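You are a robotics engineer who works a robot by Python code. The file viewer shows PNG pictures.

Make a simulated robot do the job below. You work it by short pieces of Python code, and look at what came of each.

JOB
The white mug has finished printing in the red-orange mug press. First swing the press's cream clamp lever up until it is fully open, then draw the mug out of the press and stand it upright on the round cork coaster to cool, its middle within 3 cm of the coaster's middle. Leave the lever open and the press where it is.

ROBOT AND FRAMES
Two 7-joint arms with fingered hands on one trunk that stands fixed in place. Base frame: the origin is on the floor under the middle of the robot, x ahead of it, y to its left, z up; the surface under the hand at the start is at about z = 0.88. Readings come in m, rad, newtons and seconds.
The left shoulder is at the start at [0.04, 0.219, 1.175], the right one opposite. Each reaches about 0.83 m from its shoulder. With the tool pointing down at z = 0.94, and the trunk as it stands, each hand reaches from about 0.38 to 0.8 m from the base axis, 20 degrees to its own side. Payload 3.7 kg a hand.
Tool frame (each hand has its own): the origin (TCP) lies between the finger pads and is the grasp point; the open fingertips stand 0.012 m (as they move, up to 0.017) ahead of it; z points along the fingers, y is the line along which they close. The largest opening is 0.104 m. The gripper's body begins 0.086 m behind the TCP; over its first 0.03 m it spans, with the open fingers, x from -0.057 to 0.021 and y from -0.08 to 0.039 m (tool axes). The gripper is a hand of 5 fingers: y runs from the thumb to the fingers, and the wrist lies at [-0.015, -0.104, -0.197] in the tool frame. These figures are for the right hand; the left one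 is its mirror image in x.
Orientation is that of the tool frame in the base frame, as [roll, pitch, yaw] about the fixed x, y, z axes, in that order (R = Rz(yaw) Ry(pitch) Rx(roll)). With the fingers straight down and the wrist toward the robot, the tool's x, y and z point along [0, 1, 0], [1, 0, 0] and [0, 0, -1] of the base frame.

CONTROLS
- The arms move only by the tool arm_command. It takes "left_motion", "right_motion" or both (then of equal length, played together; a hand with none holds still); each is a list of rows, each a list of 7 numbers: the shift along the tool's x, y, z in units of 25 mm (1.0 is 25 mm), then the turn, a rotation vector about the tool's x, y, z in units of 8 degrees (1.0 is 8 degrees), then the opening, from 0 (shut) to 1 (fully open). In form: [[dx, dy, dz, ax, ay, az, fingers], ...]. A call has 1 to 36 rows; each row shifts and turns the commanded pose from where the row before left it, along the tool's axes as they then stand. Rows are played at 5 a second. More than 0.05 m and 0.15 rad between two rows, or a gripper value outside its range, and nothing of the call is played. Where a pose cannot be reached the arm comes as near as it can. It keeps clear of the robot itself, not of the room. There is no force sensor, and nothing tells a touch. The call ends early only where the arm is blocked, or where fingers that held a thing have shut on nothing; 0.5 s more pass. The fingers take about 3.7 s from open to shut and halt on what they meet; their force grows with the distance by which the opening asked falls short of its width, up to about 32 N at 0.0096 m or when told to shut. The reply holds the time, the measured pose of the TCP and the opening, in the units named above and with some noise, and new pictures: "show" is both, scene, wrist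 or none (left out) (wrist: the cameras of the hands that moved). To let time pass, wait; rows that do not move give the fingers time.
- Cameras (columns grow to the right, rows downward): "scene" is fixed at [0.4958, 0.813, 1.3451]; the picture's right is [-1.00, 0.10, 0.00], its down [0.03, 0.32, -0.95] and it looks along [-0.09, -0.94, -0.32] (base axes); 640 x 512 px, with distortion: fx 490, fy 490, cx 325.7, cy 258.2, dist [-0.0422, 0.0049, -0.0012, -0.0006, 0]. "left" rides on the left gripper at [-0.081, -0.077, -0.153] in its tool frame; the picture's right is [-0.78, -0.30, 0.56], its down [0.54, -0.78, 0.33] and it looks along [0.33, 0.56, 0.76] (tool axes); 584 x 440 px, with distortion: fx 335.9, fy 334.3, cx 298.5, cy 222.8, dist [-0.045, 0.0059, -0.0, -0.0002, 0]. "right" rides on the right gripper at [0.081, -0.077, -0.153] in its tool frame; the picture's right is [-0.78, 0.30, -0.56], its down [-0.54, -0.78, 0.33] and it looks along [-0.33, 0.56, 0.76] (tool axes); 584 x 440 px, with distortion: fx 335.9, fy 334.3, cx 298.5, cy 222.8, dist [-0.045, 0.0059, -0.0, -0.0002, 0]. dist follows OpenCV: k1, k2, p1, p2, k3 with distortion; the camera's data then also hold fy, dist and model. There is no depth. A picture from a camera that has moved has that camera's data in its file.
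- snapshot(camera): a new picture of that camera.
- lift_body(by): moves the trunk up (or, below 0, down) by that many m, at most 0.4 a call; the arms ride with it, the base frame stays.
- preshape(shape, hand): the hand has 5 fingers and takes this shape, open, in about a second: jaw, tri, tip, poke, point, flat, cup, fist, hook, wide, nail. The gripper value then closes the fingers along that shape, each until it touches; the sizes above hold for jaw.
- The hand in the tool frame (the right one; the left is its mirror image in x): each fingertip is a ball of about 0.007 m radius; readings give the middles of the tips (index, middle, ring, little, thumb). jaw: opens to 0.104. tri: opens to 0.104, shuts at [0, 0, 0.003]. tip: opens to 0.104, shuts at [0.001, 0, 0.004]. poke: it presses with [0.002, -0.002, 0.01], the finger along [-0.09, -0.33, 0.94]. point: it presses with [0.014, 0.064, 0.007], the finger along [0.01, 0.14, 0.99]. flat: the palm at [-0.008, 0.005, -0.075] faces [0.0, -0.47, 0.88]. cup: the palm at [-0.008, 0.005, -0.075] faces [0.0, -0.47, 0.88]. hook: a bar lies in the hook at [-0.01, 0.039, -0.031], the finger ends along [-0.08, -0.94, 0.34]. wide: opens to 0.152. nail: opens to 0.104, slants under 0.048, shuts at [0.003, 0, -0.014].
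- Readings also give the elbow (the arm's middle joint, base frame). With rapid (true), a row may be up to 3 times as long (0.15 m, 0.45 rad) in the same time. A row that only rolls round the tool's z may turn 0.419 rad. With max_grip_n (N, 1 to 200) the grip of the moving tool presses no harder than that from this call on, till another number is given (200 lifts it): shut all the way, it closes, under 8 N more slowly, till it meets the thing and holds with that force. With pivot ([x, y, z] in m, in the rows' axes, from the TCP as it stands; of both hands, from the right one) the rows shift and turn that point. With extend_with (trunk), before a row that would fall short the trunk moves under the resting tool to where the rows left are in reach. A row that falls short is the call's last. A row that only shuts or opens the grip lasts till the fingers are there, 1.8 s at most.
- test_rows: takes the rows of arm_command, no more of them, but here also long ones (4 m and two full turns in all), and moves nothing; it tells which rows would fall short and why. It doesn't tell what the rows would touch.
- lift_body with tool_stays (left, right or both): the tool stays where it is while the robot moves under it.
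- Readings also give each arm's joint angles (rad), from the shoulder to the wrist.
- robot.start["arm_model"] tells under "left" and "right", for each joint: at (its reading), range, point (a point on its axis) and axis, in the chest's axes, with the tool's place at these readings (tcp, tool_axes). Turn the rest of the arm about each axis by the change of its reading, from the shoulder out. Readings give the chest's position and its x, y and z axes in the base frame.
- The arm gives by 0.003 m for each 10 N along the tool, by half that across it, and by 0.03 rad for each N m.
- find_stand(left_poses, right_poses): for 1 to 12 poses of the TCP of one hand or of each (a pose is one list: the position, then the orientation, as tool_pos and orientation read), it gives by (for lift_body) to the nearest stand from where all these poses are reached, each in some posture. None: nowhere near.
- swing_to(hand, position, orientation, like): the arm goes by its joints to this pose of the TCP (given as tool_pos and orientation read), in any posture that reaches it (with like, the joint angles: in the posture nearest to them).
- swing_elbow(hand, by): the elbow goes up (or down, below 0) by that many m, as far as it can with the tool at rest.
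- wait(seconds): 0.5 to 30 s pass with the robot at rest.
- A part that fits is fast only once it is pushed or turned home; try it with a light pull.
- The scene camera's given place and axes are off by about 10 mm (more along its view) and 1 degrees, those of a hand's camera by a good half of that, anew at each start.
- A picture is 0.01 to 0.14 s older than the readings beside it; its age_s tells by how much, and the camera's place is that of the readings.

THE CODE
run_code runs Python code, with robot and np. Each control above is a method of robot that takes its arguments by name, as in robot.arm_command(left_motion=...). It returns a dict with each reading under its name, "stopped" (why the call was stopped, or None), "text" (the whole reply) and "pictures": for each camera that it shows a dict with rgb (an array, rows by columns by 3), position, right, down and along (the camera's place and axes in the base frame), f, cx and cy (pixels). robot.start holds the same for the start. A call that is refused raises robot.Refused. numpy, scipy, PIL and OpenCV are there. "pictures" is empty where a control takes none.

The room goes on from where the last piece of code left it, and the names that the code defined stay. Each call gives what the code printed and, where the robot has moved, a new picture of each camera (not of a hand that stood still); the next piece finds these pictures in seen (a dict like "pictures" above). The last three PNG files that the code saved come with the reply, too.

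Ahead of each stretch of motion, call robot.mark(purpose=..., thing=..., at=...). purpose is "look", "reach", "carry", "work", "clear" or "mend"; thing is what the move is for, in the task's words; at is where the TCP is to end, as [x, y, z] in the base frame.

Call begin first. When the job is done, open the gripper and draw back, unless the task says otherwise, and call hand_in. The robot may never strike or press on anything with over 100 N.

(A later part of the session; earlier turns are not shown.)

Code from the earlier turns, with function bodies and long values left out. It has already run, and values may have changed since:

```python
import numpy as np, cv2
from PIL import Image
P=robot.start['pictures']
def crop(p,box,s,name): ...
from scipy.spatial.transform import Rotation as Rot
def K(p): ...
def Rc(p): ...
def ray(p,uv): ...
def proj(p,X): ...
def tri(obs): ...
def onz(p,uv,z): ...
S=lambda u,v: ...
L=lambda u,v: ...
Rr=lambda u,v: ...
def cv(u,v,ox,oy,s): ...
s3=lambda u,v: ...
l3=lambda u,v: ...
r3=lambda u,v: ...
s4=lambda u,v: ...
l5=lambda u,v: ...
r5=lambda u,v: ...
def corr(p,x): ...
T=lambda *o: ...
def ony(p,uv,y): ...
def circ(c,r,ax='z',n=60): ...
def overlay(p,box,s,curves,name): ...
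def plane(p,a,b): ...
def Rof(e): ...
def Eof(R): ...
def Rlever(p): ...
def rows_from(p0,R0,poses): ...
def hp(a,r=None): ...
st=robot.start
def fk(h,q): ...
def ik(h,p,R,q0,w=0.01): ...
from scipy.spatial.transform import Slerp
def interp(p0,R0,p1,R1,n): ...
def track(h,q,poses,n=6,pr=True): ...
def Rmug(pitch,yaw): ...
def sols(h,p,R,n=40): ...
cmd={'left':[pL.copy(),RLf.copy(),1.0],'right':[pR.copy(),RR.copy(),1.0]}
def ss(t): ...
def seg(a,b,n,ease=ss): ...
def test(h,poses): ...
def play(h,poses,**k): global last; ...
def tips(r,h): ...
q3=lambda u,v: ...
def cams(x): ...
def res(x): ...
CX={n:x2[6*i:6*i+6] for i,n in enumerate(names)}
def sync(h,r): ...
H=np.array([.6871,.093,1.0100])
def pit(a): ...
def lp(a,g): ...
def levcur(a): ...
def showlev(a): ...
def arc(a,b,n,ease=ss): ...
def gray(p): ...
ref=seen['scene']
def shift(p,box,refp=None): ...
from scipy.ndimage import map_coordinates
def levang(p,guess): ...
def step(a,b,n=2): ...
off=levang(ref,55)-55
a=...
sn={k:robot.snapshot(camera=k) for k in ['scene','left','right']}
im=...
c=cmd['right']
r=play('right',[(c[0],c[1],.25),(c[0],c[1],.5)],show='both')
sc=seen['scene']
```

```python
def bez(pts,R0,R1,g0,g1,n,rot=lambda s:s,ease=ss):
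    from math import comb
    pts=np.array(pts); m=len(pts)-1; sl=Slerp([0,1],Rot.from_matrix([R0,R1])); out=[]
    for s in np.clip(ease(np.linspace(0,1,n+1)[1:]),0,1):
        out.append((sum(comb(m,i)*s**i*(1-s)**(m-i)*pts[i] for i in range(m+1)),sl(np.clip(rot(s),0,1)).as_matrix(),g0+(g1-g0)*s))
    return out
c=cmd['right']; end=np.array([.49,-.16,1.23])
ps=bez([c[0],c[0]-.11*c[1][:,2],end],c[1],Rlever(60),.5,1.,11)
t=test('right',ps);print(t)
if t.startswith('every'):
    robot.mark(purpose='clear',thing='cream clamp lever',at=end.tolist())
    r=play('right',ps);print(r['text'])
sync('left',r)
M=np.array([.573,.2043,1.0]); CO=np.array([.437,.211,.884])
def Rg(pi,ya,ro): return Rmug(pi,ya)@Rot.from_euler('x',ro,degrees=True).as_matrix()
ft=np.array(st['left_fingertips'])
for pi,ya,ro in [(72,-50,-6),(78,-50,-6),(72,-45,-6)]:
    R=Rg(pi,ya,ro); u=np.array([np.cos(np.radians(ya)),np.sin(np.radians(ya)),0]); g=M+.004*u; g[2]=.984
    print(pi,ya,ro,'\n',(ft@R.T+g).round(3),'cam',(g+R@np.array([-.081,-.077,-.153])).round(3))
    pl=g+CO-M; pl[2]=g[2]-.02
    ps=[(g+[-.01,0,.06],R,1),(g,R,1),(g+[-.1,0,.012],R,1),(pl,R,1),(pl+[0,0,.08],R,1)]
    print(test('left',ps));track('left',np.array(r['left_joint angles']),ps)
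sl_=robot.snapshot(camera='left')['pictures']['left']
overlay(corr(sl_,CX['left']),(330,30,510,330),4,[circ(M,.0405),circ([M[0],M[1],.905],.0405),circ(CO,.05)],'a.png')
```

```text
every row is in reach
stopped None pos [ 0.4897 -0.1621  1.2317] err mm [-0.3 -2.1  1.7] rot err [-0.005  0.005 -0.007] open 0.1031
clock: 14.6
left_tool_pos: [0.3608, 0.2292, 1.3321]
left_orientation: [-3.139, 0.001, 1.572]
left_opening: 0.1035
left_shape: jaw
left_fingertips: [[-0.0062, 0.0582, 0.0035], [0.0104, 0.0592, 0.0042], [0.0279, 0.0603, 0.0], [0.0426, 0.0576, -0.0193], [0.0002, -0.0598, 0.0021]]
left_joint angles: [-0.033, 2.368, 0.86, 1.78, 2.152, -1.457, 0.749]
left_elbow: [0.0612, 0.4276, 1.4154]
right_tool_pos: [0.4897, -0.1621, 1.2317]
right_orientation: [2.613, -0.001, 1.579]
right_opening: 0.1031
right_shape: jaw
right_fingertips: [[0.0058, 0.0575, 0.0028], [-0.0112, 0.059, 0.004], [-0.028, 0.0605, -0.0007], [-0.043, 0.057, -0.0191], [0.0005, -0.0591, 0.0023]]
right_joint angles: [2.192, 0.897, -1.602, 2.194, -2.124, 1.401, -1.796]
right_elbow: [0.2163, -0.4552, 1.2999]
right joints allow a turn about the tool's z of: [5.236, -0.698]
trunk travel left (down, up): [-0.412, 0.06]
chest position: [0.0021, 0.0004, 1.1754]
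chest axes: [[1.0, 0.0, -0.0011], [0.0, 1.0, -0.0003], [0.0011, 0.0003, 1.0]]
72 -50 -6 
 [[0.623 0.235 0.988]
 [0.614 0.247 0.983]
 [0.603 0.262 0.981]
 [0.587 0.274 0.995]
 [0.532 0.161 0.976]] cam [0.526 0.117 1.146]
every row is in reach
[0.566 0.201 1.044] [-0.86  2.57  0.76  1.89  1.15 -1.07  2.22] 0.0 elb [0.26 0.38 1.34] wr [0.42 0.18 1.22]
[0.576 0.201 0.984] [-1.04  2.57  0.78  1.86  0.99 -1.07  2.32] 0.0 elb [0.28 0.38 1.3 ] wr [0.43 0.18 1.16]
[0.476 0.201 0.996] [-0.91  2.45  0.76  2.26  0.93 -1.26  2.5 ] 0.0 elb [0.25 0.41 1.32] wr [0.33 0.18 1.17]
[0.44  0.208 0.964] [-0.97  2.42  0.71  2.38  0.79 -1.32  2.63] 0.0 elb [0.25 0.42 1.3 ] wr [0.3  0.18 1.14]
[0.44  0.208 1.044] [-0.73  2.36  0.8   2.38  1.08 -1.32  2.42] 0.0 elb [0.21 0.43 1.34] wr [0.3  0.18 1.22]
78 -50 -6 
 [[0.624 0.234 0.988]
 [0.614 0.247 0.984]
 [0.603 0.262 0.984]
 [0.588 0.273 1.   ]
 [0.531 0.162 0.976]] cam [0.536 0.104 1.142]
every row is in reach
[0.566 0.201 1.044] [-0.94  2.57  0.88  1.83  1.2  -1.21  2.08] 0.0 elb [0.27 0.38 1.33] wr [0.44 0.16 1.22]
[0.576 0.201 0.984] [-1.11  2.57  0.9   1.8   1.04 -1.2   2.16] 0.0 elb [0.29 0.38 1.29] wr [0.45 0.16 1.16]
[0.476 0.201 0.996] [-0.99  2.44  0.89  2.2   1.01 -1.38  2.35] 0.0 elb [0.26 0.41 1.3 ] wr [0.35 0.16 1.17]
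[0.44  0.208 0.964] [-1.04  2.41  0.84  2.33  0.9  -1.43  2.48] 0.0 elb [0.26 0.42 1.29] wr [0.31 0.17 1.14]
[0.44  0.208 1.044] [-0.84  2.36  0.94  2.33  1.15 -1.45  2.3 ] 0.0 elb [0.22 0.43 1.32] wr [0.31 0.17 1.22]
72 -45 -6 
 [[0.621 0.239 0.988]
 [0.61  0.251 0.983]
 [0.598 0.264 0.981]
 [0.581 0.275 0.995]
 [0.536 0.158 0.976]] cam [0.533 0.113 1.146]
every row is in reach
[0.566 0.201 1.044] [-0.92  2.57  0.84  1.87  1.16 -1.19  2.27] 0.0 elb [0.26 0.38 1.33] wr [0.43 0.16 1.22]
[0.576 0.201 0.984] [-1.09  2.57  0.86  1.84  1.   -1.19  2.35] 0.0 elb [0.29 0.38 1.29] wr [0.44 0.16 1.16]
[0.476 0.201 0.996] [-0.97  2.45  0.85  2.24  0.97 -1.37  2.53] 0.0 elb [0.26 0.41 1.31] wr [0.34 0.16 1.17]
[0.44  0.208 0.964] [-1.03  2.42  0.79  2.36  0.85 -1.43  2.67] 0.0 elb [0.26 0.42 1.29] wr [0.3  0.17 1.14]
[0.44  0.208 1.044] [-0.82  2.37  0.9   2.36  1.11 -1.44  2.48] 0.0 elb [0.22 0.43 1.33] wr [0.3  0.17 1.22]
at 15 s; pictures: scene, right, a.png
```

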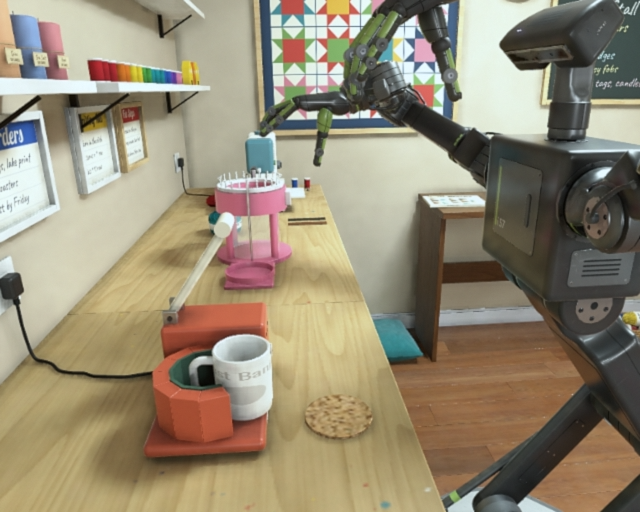

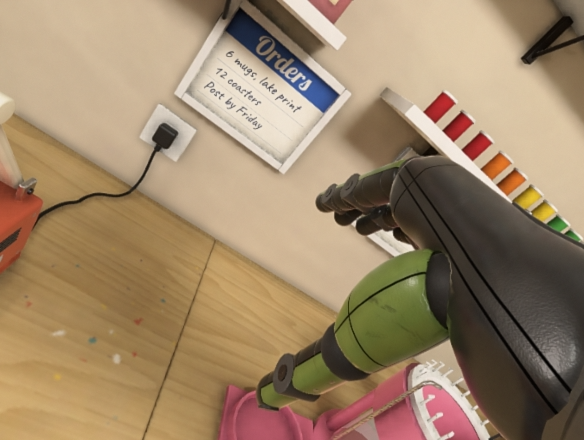

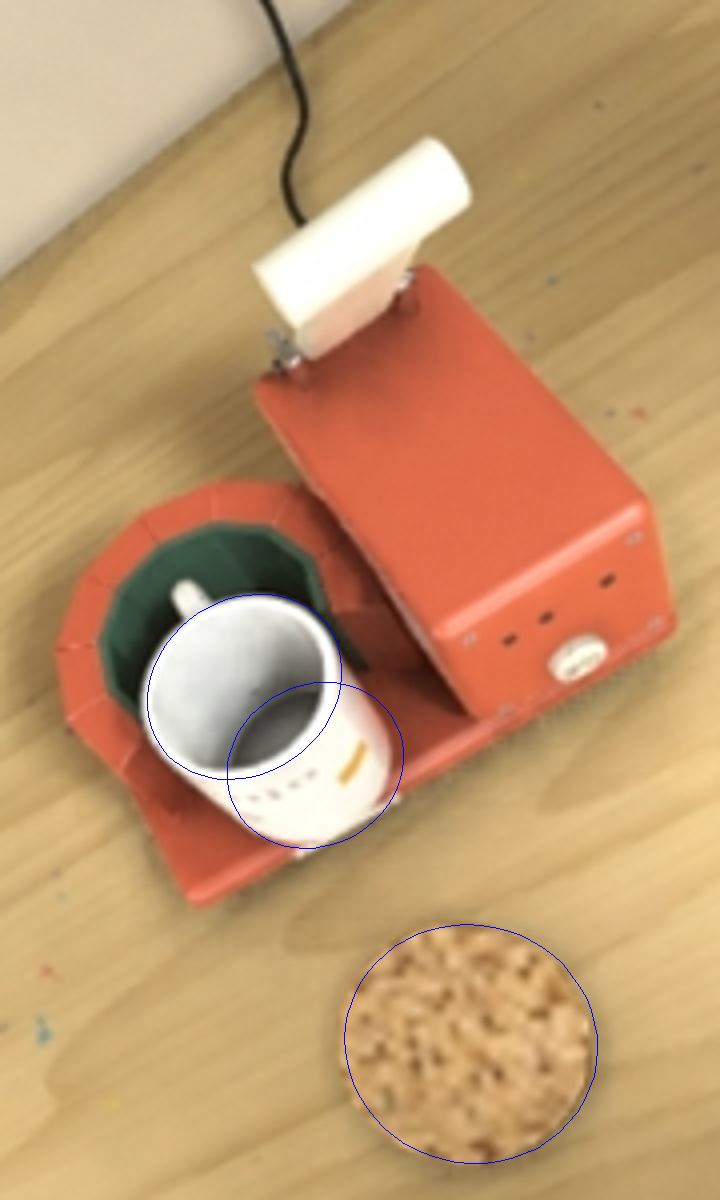

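```python
pi,ya,ro=71,-52,-6
RG=Rg(pi,ya,ro); u=np.array([np.cos(np.radians(ya)),np.sin(np.radians(ya)),0]); g=M+.004*u; g[2]=.984
pre=g+[0,0,.048]; c=cmd['left']
ps=bez([c[0],pre+[-.02,.005,.13],pre],c[1],RG,1.,1.,15,rot=lambda s:1-(1-s)**1.5)
print([ (p+R@np.array([-.081,-.077,-.153])).round(2).tolist() for p,R,_ in ps])
print(np.abs(np.array(rows_from(c[0],c[1],ps))).max(0))
t=test('left',ps);print(t)
if t.startswith('every'):
    robot.mark(purpose='reach',thing='white mug',at=g.tolist())
    r=play('left',ps,show='both');print(r['text']);seen=r['pictures']
    cur=[circ(M,.0405),circ([M[0],M[1],.905],.0405),circ(CO,.05),np.array([[.5849,.2696,.9687]]),np.array([[.5421,.1228,.9876]])]
    overlay(corr(seen['scene'],CX['scene']),(130,230,390,470),4,cur+[circ(t,.007,'y') for t in tips(r,'left')],'a.png')
    overlay(corr(seen['left'],CX['left']),(150,100,584,440),3,cur+[t[None] for t in tips(r,'left')],'b.png')
```

```text
[[0.29, 0.15, 1.48], [0.3, 0.15, 1.47], [0.33, 0.14, 1.45], [0.35, 0.14, 1.43], [0.38, 0.14, 1.4], [0.41, 0.13, 1.37], [0.44, 0.13, 1.35], [0.46, 0.13, 1.32], [0.48, 0.12, 1.29], [0.5, 0.12, 1.26], [0.51, 0.12, 1.24], [0.51, 0.12, 1.22], [0.52, 0.12, 1.21], [0.52, 0.12, 1.2], [0.52, 0.12, 1.19]]
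[0.24429175 0.9647268  1.32208896 0.17645916 0.23651139 0.5579302
 1.        ]
every row is in reach
stopped None pos [0.5743 0.2003 1.0345] err mm [-1.2 -0.8  2.5] rot err [-0.008  0.001  0.004] open 0.1038
clock: 18.6
left_tool_pos: [0.5743, 0.2003, 1.0345]
left_orientation: [3.028, 0.33, 2.23]
left_opening: 0.1038
left_shape: jaw
left_fingertips: [[-0.0062, 0.0582, 0.0035], [0.0104, 0.0592, 0.0042], [0.0279, 0.0603, 0.0], [0.0426, 0.0576, -0.0193], [0.0002, -0.0598, 0.0021]]
left_joint angles: [-0.923, 2.524, 0.806, 1.892, 1.073, -1.072, 2.213]
left_elbow: [0.2615, 0.3883, 1.3257]
right_tool_pos: [0.4899, -0.1626, 1.2317]
right_orientation: [2.615, -0.001, 1.575]
right_opening: 0.1031
right_shape: jaw
right_fingertips: [[0.0058, 0.0575, 0.0028], [-0.0112, 0.059, 0.004], [-0.028, 0.0605, -0.0007], [-0.043, 0.057, -0.0191], [0.0005, -0.0591, 0.0023]]
right_joint angles: [2.196, 0.897, -1.6, 2.197, -2.122, 1.405, -1.794]
right_elbow: [0.2163, -0.4552, 1.2999]
left joints allow a turn about the tool's z of: [2.618, -0.524]
trunk travel left (down, up): [-0.412, 0.06]
chest position: [0.002, 0.0004, 1.175]
chest axes: [[1.0, 0.0, -0.0021], [0.0, 1.0, 0.0001], [0.0021, -0.0001, 1.0]]
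at 19 s; pictures: scene, left, a.png, b.png
```

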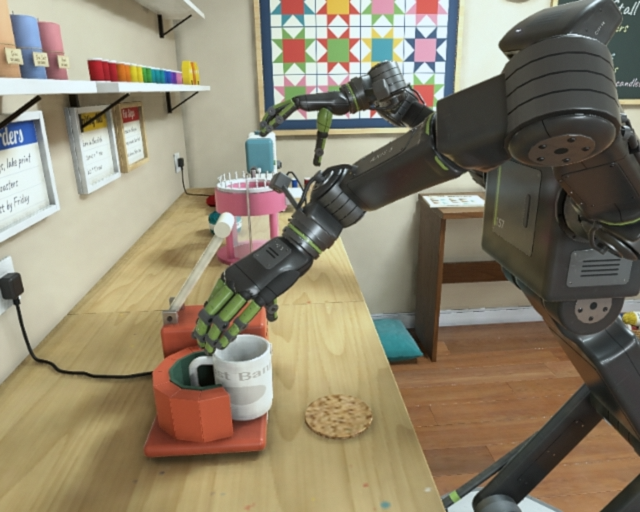

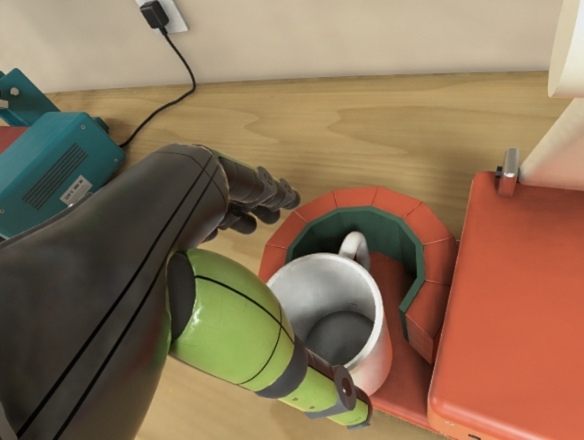

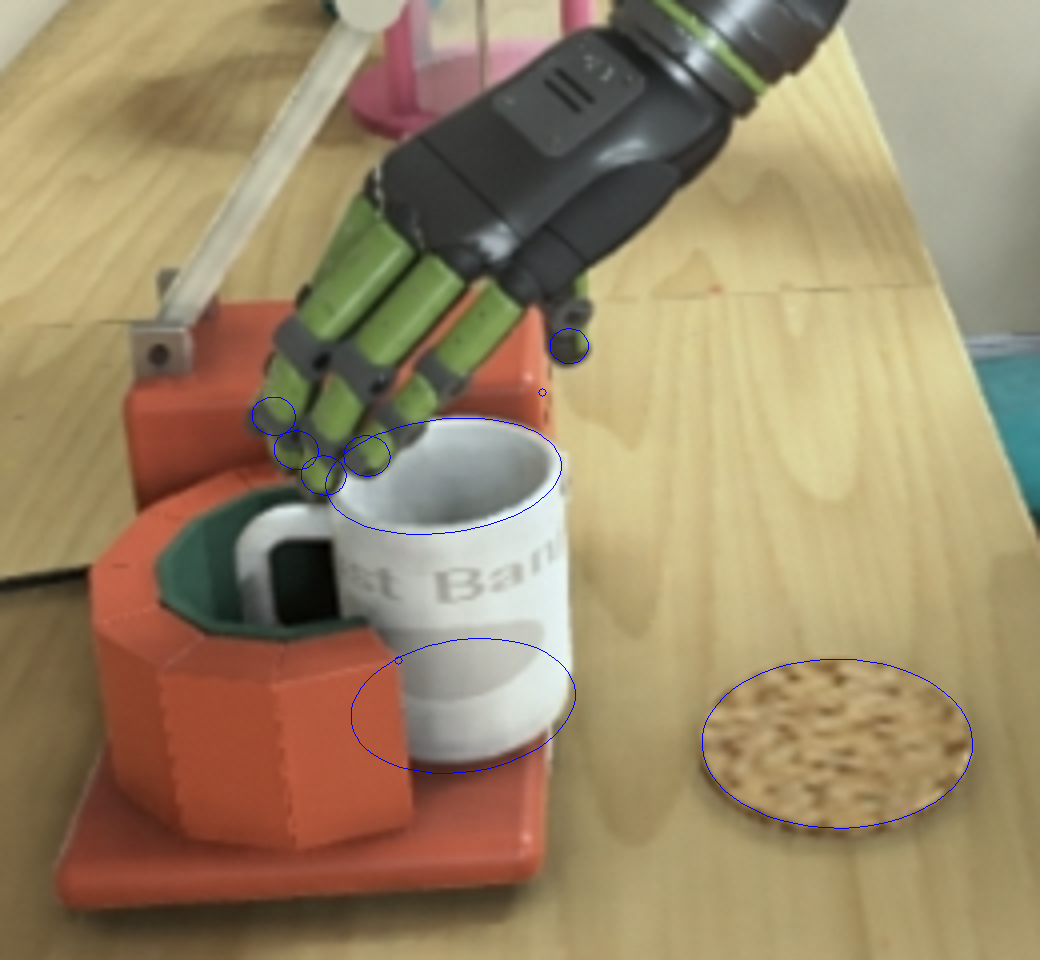

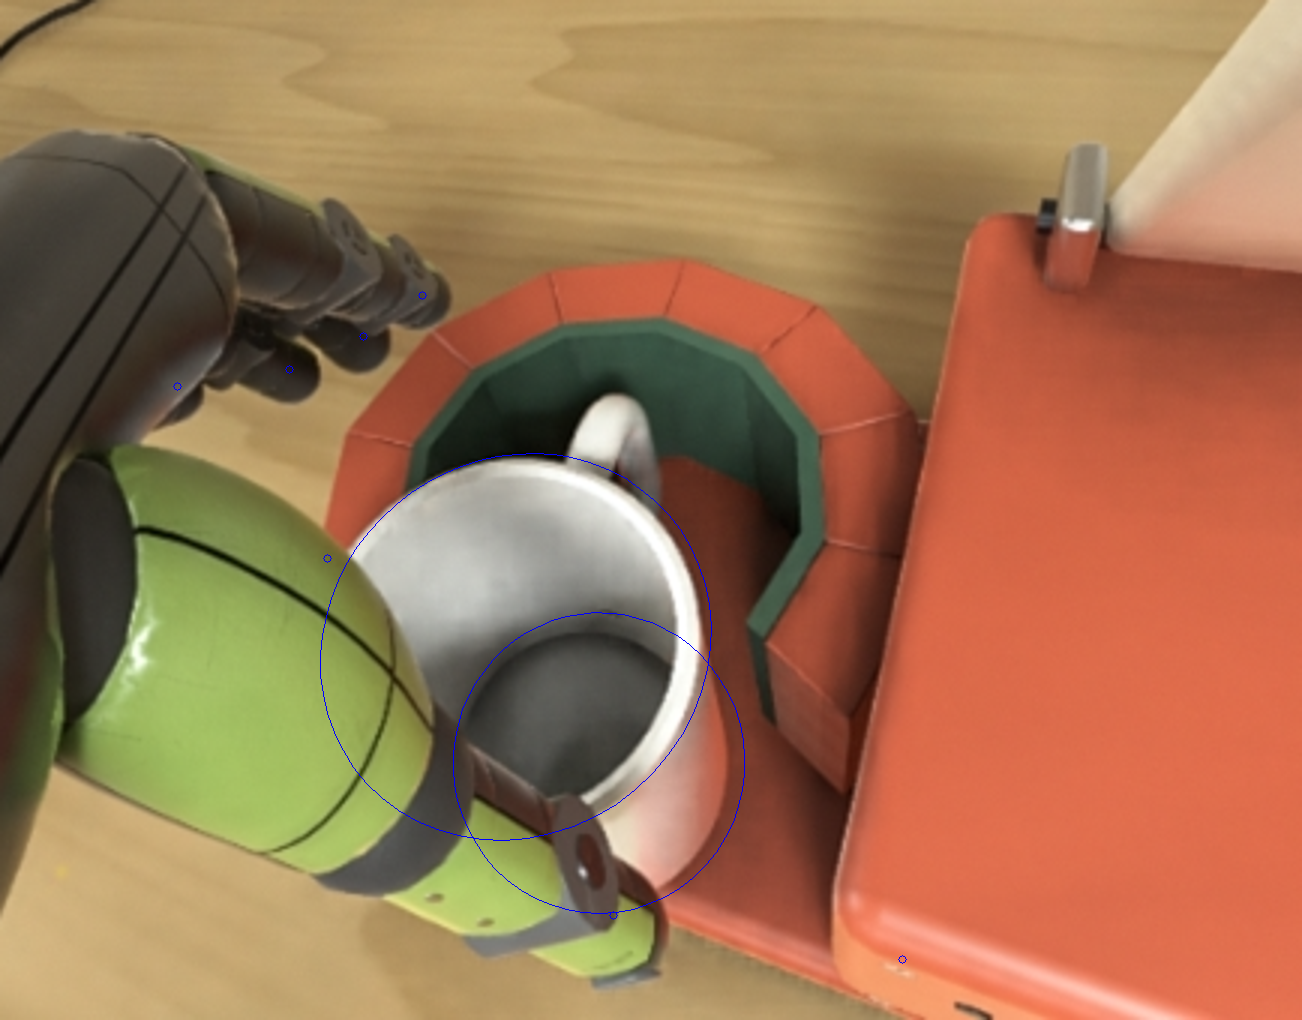

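```python
Cs=corr(seen['scene'],CX['scene']);Cl=corr(seen['left'],CX['left'])
print('plate top',ony(Cs,cv(412,814,130,230,4),.2696))
c1=onz(Cl,cv(851,714,150,100,3),.9685);print(c1,ony(Cl,cv(846,793,150,100,3),c1[1]))
o,d=ray(Cl,cv(846,793,150,100,3));print(o+d*(c1[0]-o[0])/d[0])
g2=g+np.array([.0005,.001,-.001])
ps=seg(cmd['left'],(g2,RG,1.),5)+[(g2,RG,.7),(g2,RG,0.)]
t=test('left',ps);print(t)
if t.startswith('every'):
    r=play('left',ps,show='both',max_grip_n=20);print(r['left_fingertips'],tips(r,'left').round(3));seen=r['pictures']
    cur=[circ(M,.04),circ([M[0],M[1],.905],.04)]
    overlay(corr(seen['scene'],CX['scene']),(130,230,390,470),4,cur,'a.png')
    overlay(corr(seen['left'],CX['left']),(150,100,584,440),3,cur,'b.png')
```

```text
plate top [0.5854 0.2696 0.9083]
[0.5851 0.1396 0.9685] [0.5842 0.1396 0.903 ]
[0.5851     0.13974756 0.89880118]
every row is in reach
stopped None pos [0.5744 0.2011 0.9841] err mm [-1.6 -1.   1.1] rot err [-0.005 -0.001  0.004] open 0.0751
[[-0.0057, 0.0438, 0.0039], [0.0108, 0.0451, 0.004], [0.027, 0.0411, -0.0004], [0.043, 0.0418, -0.0119], [-0.001, -0.042, 0.0038]] [[0.612 0.224 0.987]
 [0.604 0.237 0.982]
 [0.59  0.248 0.98 ]
 [0.578 0.262 0.986]
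 [0.544 0.173 0.976]]
at 22 s; pictures: scene, left, a.png, b.png
```

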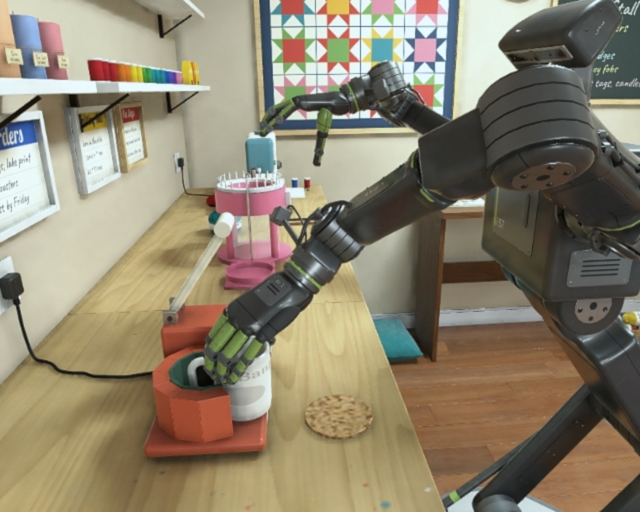

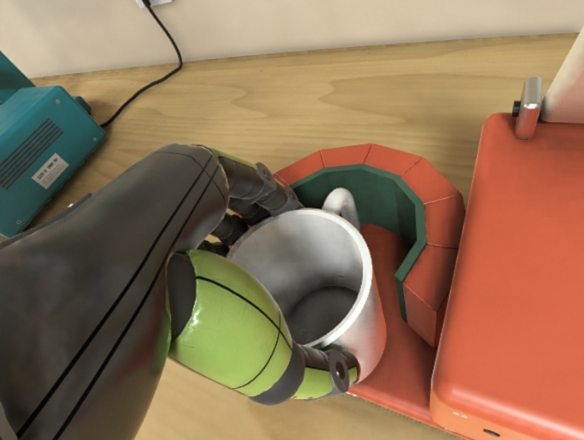

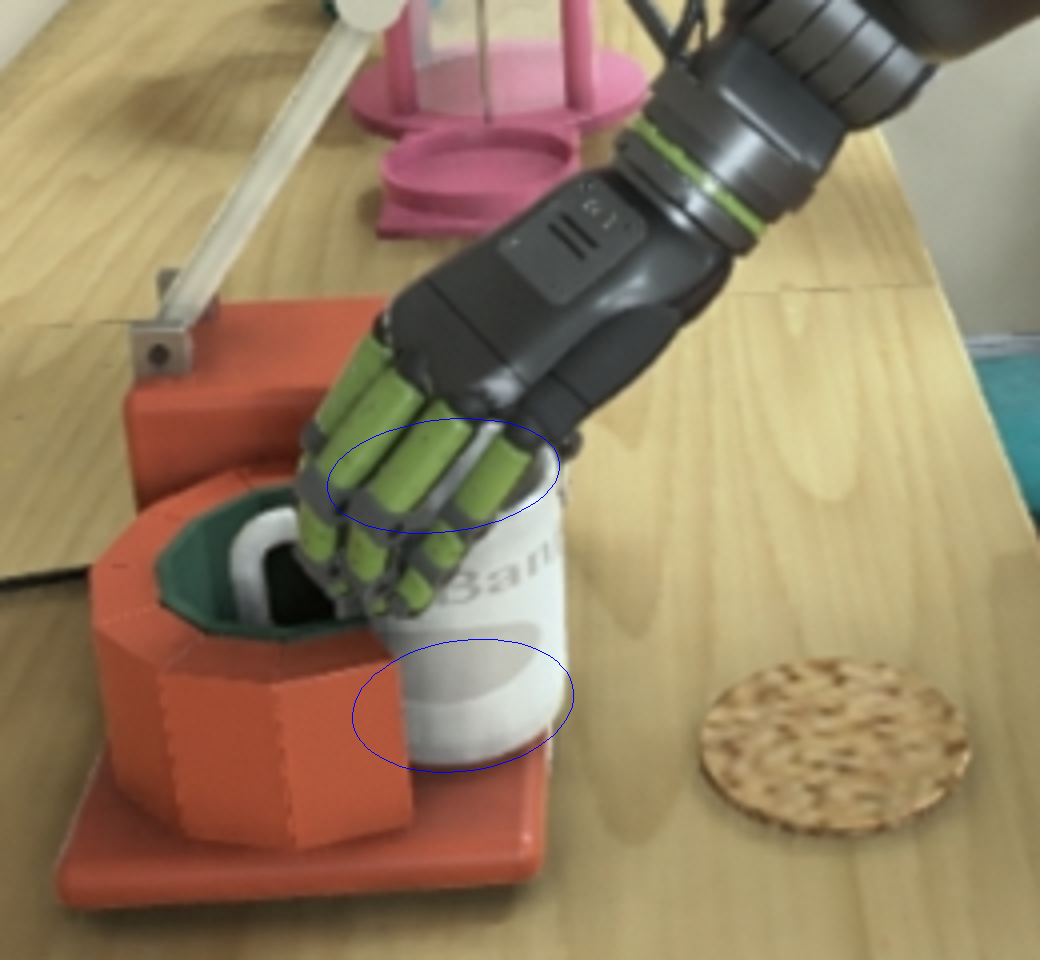

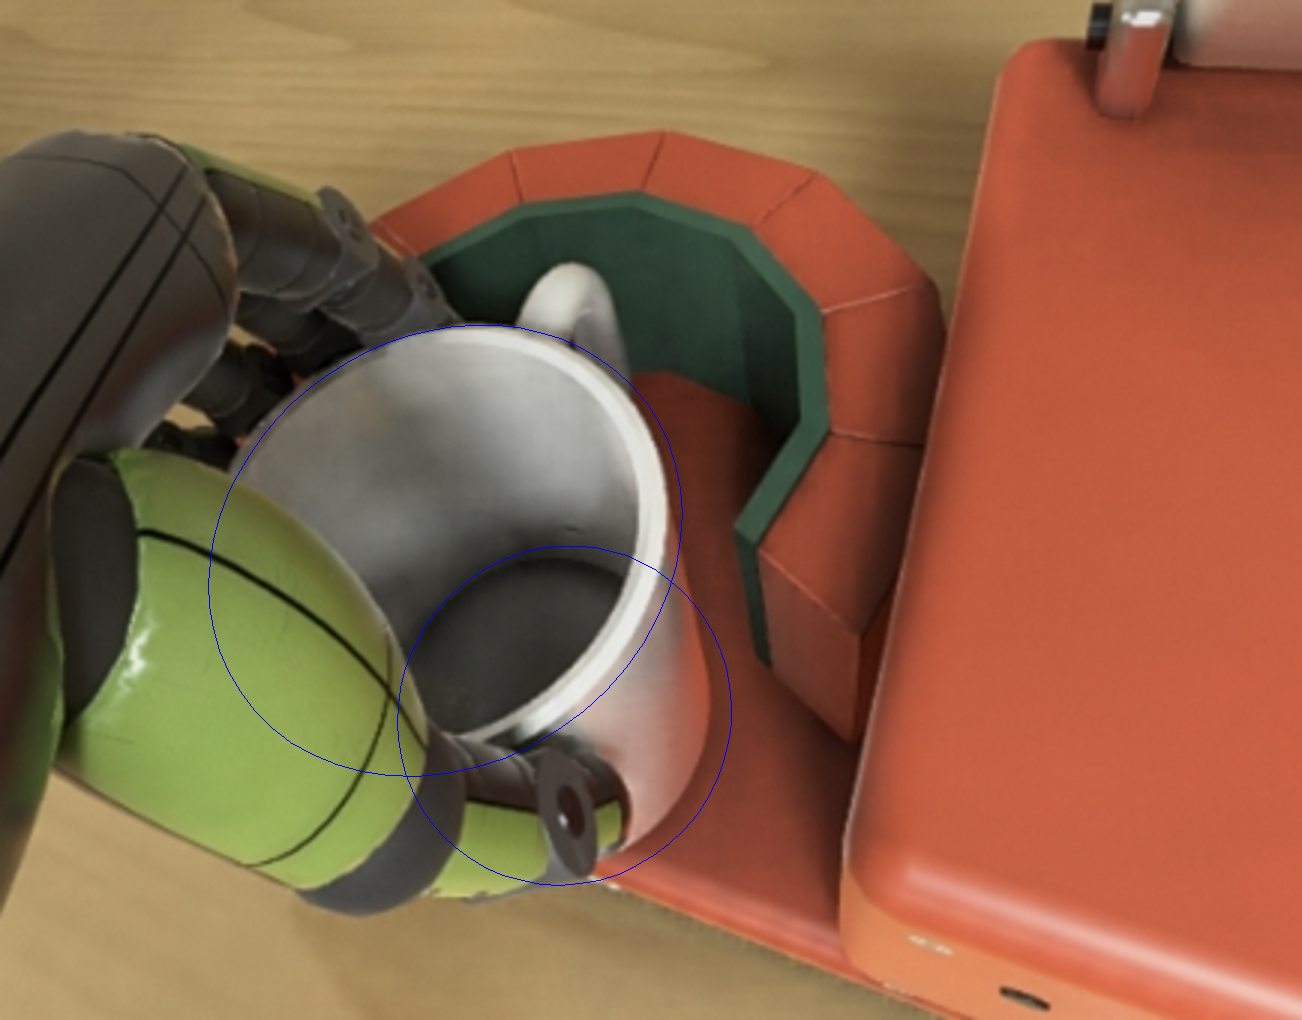

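```python
rg=r; Pg=dict(r['pictures'])
c=cmd['left']; dxy=np.array([.435-.5748,.2112-.2058,0])
above=c[0]+dxy+[0,0,-.004]
ps=bez([c[0],c[0]+[-.005,0,.022],above+[.02,0,.022],above],RG,RG,0.,0.,12)
t=test('left',ps);print(t)
if t.startswith('every'):
    robot.mark(purpose='carry',thing='white mug',at=(c[0]+dxy+[0,0,-.02]).tolist())
    r=play('left',ps,show='both');print(r['left_fingertips']);seen=r['pictures']
    d=np.array(r['left_tool_pos'])-rg['left_tool_pos'];print(d)
    M2=np.array([.5748,.2058,1.])+d
    cur=[circ(M2,.04),circ(M2-[0,0,.095],.037),circ(CO,.05)]
    overlay(corr(seen['scene'],CX['scene']),(200,270,420,470),5,cur,'a.png')
    overlay(corr(seen['left'],CX['left']),(150,100,584,440),3,cur,'b.png')
```

```text
every row is in reach
stopped None pos [0.4354 0.2078 0.9812] err mm [-0.8  0.3  2.2] rot err [-0.003 -0.002  0.002] open 0.0751
[[-0.0057, 0.0438, 0.0039], [0.0108, 0.0451, 0.004], [0.027, 0.0411, -0.0004], [0.043, 0.0418, -0.0119], [-0.001, -0.042, 0.0038]]
[-0.139   0.0067 -0.0029]
at 24 s; pictures: scene, left, a.png, b.png
```

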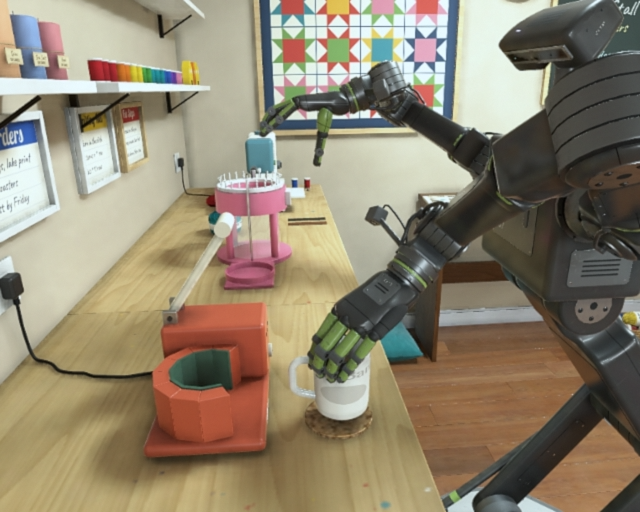

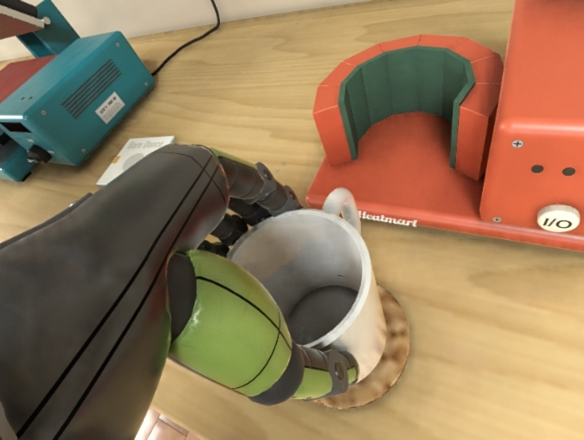

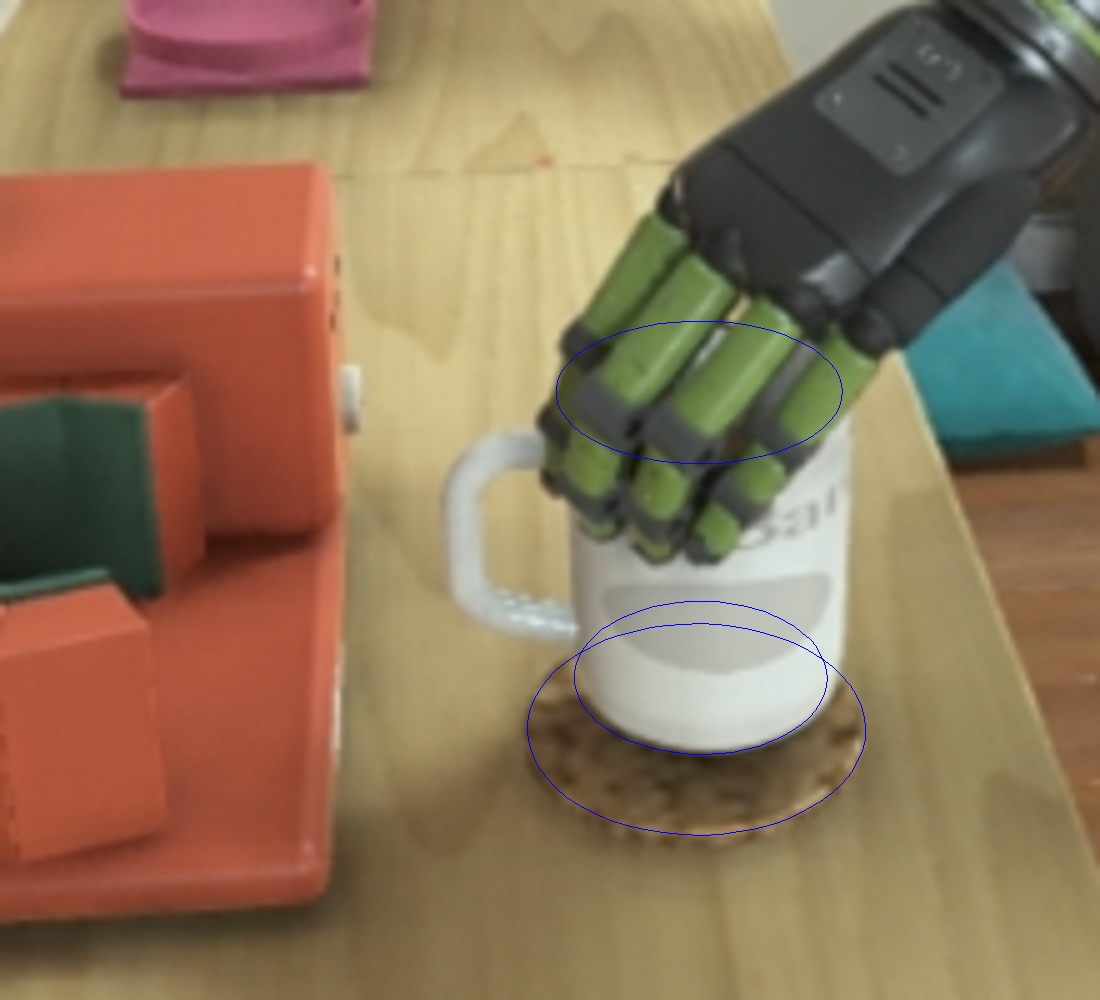

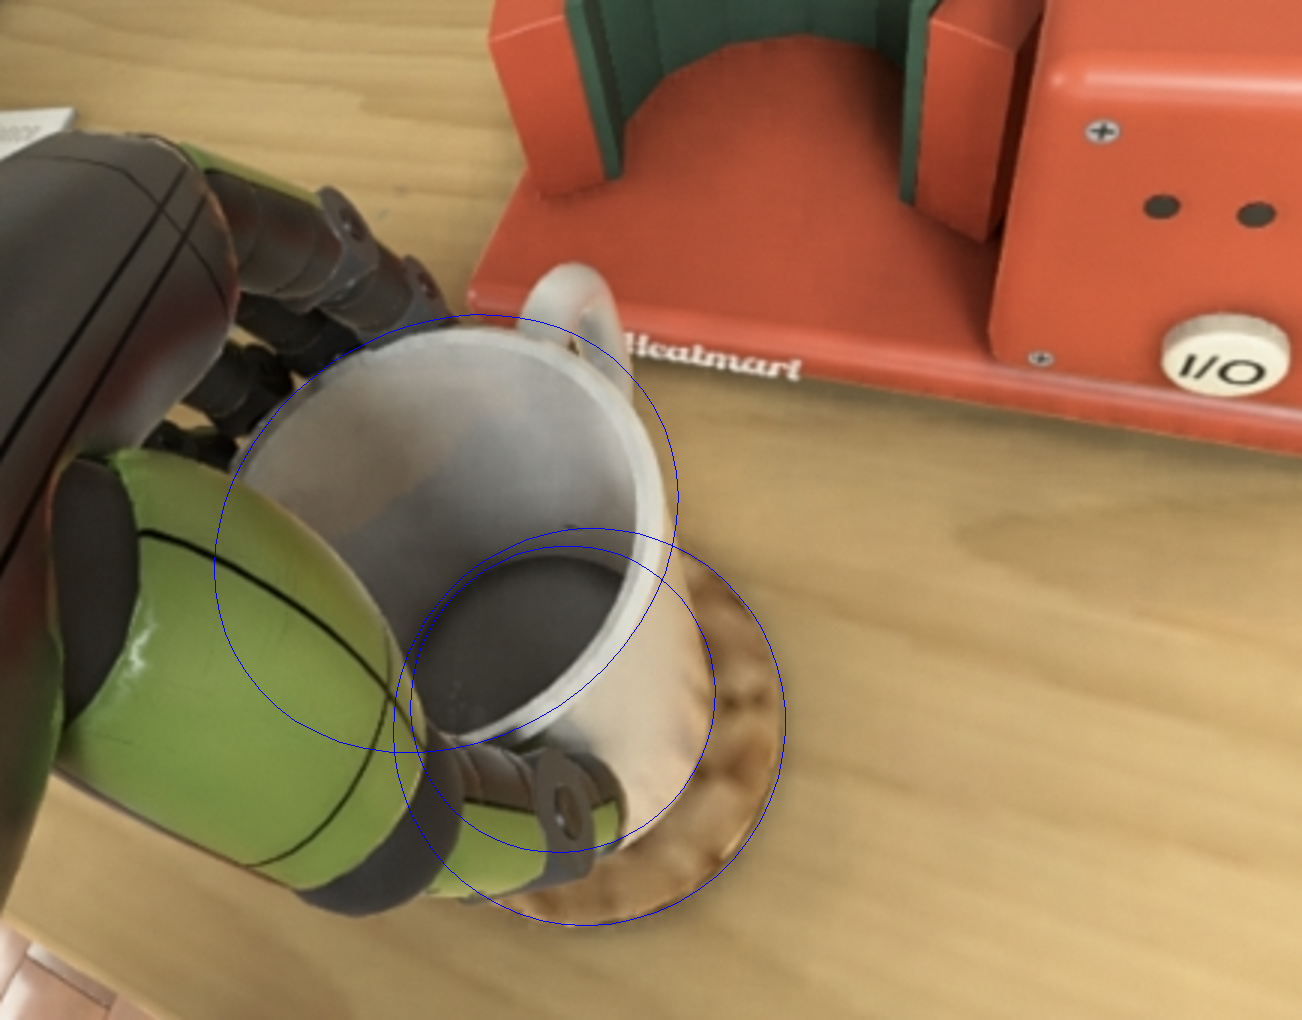

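```python
Cs=corr(seen['scene'],CX['scene']);Cl=corr(seen['left'],CX['left'])
A=tri([(Cs,cv(166,831,200,270,5)),(Cl,cv(543,200,150,100,3))]);B=tri([(Cs,cv(207,556,200,270,5)),(Cl,cv(982,243,150,100,3))]);print(A,B)
zp=(A[0][2]+B[0][2])/2; drop=float(np.clip(zp-.8845,.017,.024));print(zp,drop)
Pa=dict(seen); ra=r
pl=np.array([above[0]+.001,above[1],g2[2]-drop-.0015])
ps=seg(cmd['left'],(pl,RG,0.),5)
r=play('left',ps,show='both');print(r['left_fingertips']);seen=r['pictures']
print(shift(seen['left'],(290,230,365,330),Pa['left']))
im=np.hstack([np.array(Image.fromarray(p['rgb']).crop((280,330,390,450)).resize((660,720),Image.BICUBIC)) for p in (Pa['scene'],seen['scene'])]);Image.fromarray(im).save('a.png')
im=np.hstack([np.array(Image.fromarray(p['rgb']).crop((210,170,430,430)).resize((660,780),Image.BICUBIC)) for p in (Pa['left'],seen['left'])]);Image.fromarray(im).save('b.png')
```

```text
(array([0.5854, 0.2708, 0.9049]), [0.0001, 0.0001]) (array([0.5845, 0.1399, 0.9054]), [0.0001, 0.0001])
0.90515 0.020650000000000057
stopped None pos [0.4373 0.2073 0.9647] err mm [ 0.1 -0.2  3.9] rot err [-0.003 -0.001  0.004] open 0.0729
[[-0.0057, 0.0438, 0.0039], [0.0108, 0.0451, 0.004], [0.027, 0.0411, -0.0004], [0.043, 0.0418, -0.0119], [-0.0018, -0.0422, 0.0029]]
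[ 0.56 -0.09]
at 26 s; pictures: scene, left, a.png, b.png
```

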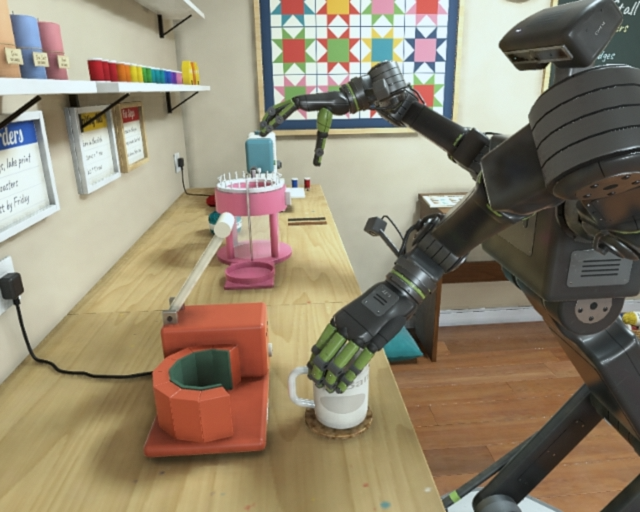

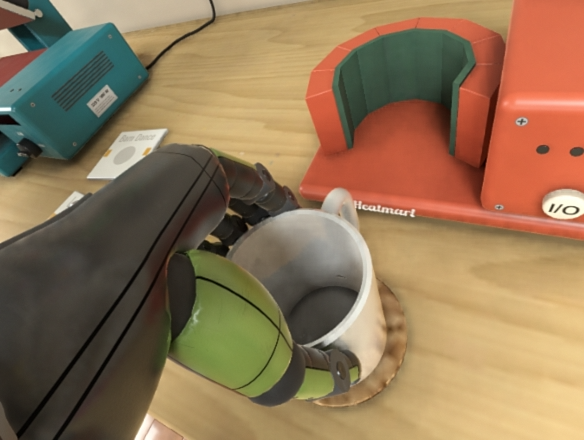

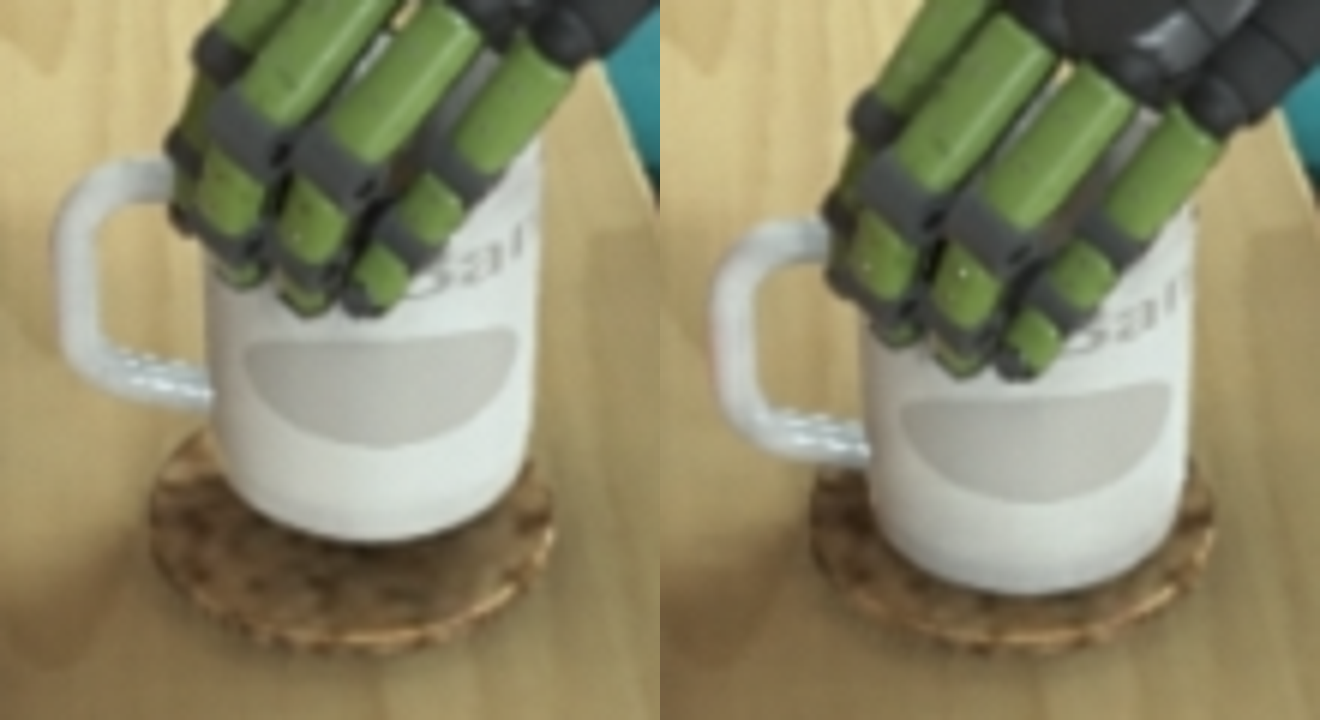

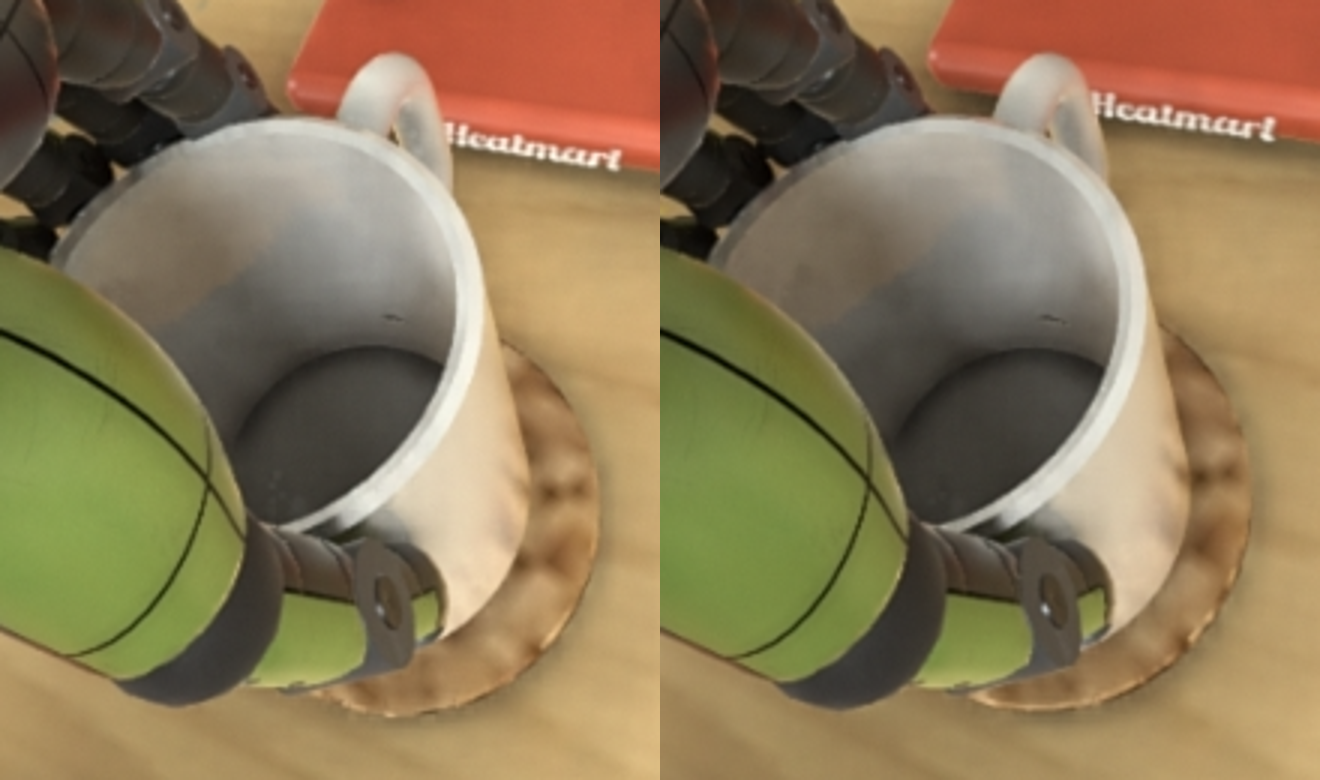

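```python
end=pl+np.array([.005,.05,.16])
ps=[(pl,RG,1.),(pl,RG,1.)]+bez([pl,pl+[0,0,.08],pl+[0,0,.12],end],RG,RG,1.,1.,9)
t=test('left',ps);print(t)
if t.startswith('every'):
    robot.mark(purpose='clear',thing='white mug',at=end.tolist())
    r=play('left',ps,show='both');seen=r['pictures']
    Cs=corr(seen['scene'],CX['scene']);Cl=corr(seen['left'],CX['left'])
    cur=[circ([CO[0],CO[1],.981],.04),circ(CO,.05)]+levcur(57)
    overlay(Cs,(130,200,400,470),4,cur,'a.png');overlay(Cl,(200,100,584,440),3,cur,'b.png')
    print(shift(seen['scene'],(138,430,180,465),P['scene']))
```

```text
every row is in reach
stopped None pos [0.4397 0.2559 1.1213] err mm [-2.5 -1.6  0.5] rot err [-0.002  0.002  0.004] open 0.1019
[ 0.15 -0.03]
at 29 s; pictures: scene, left, a.png, b.png
```

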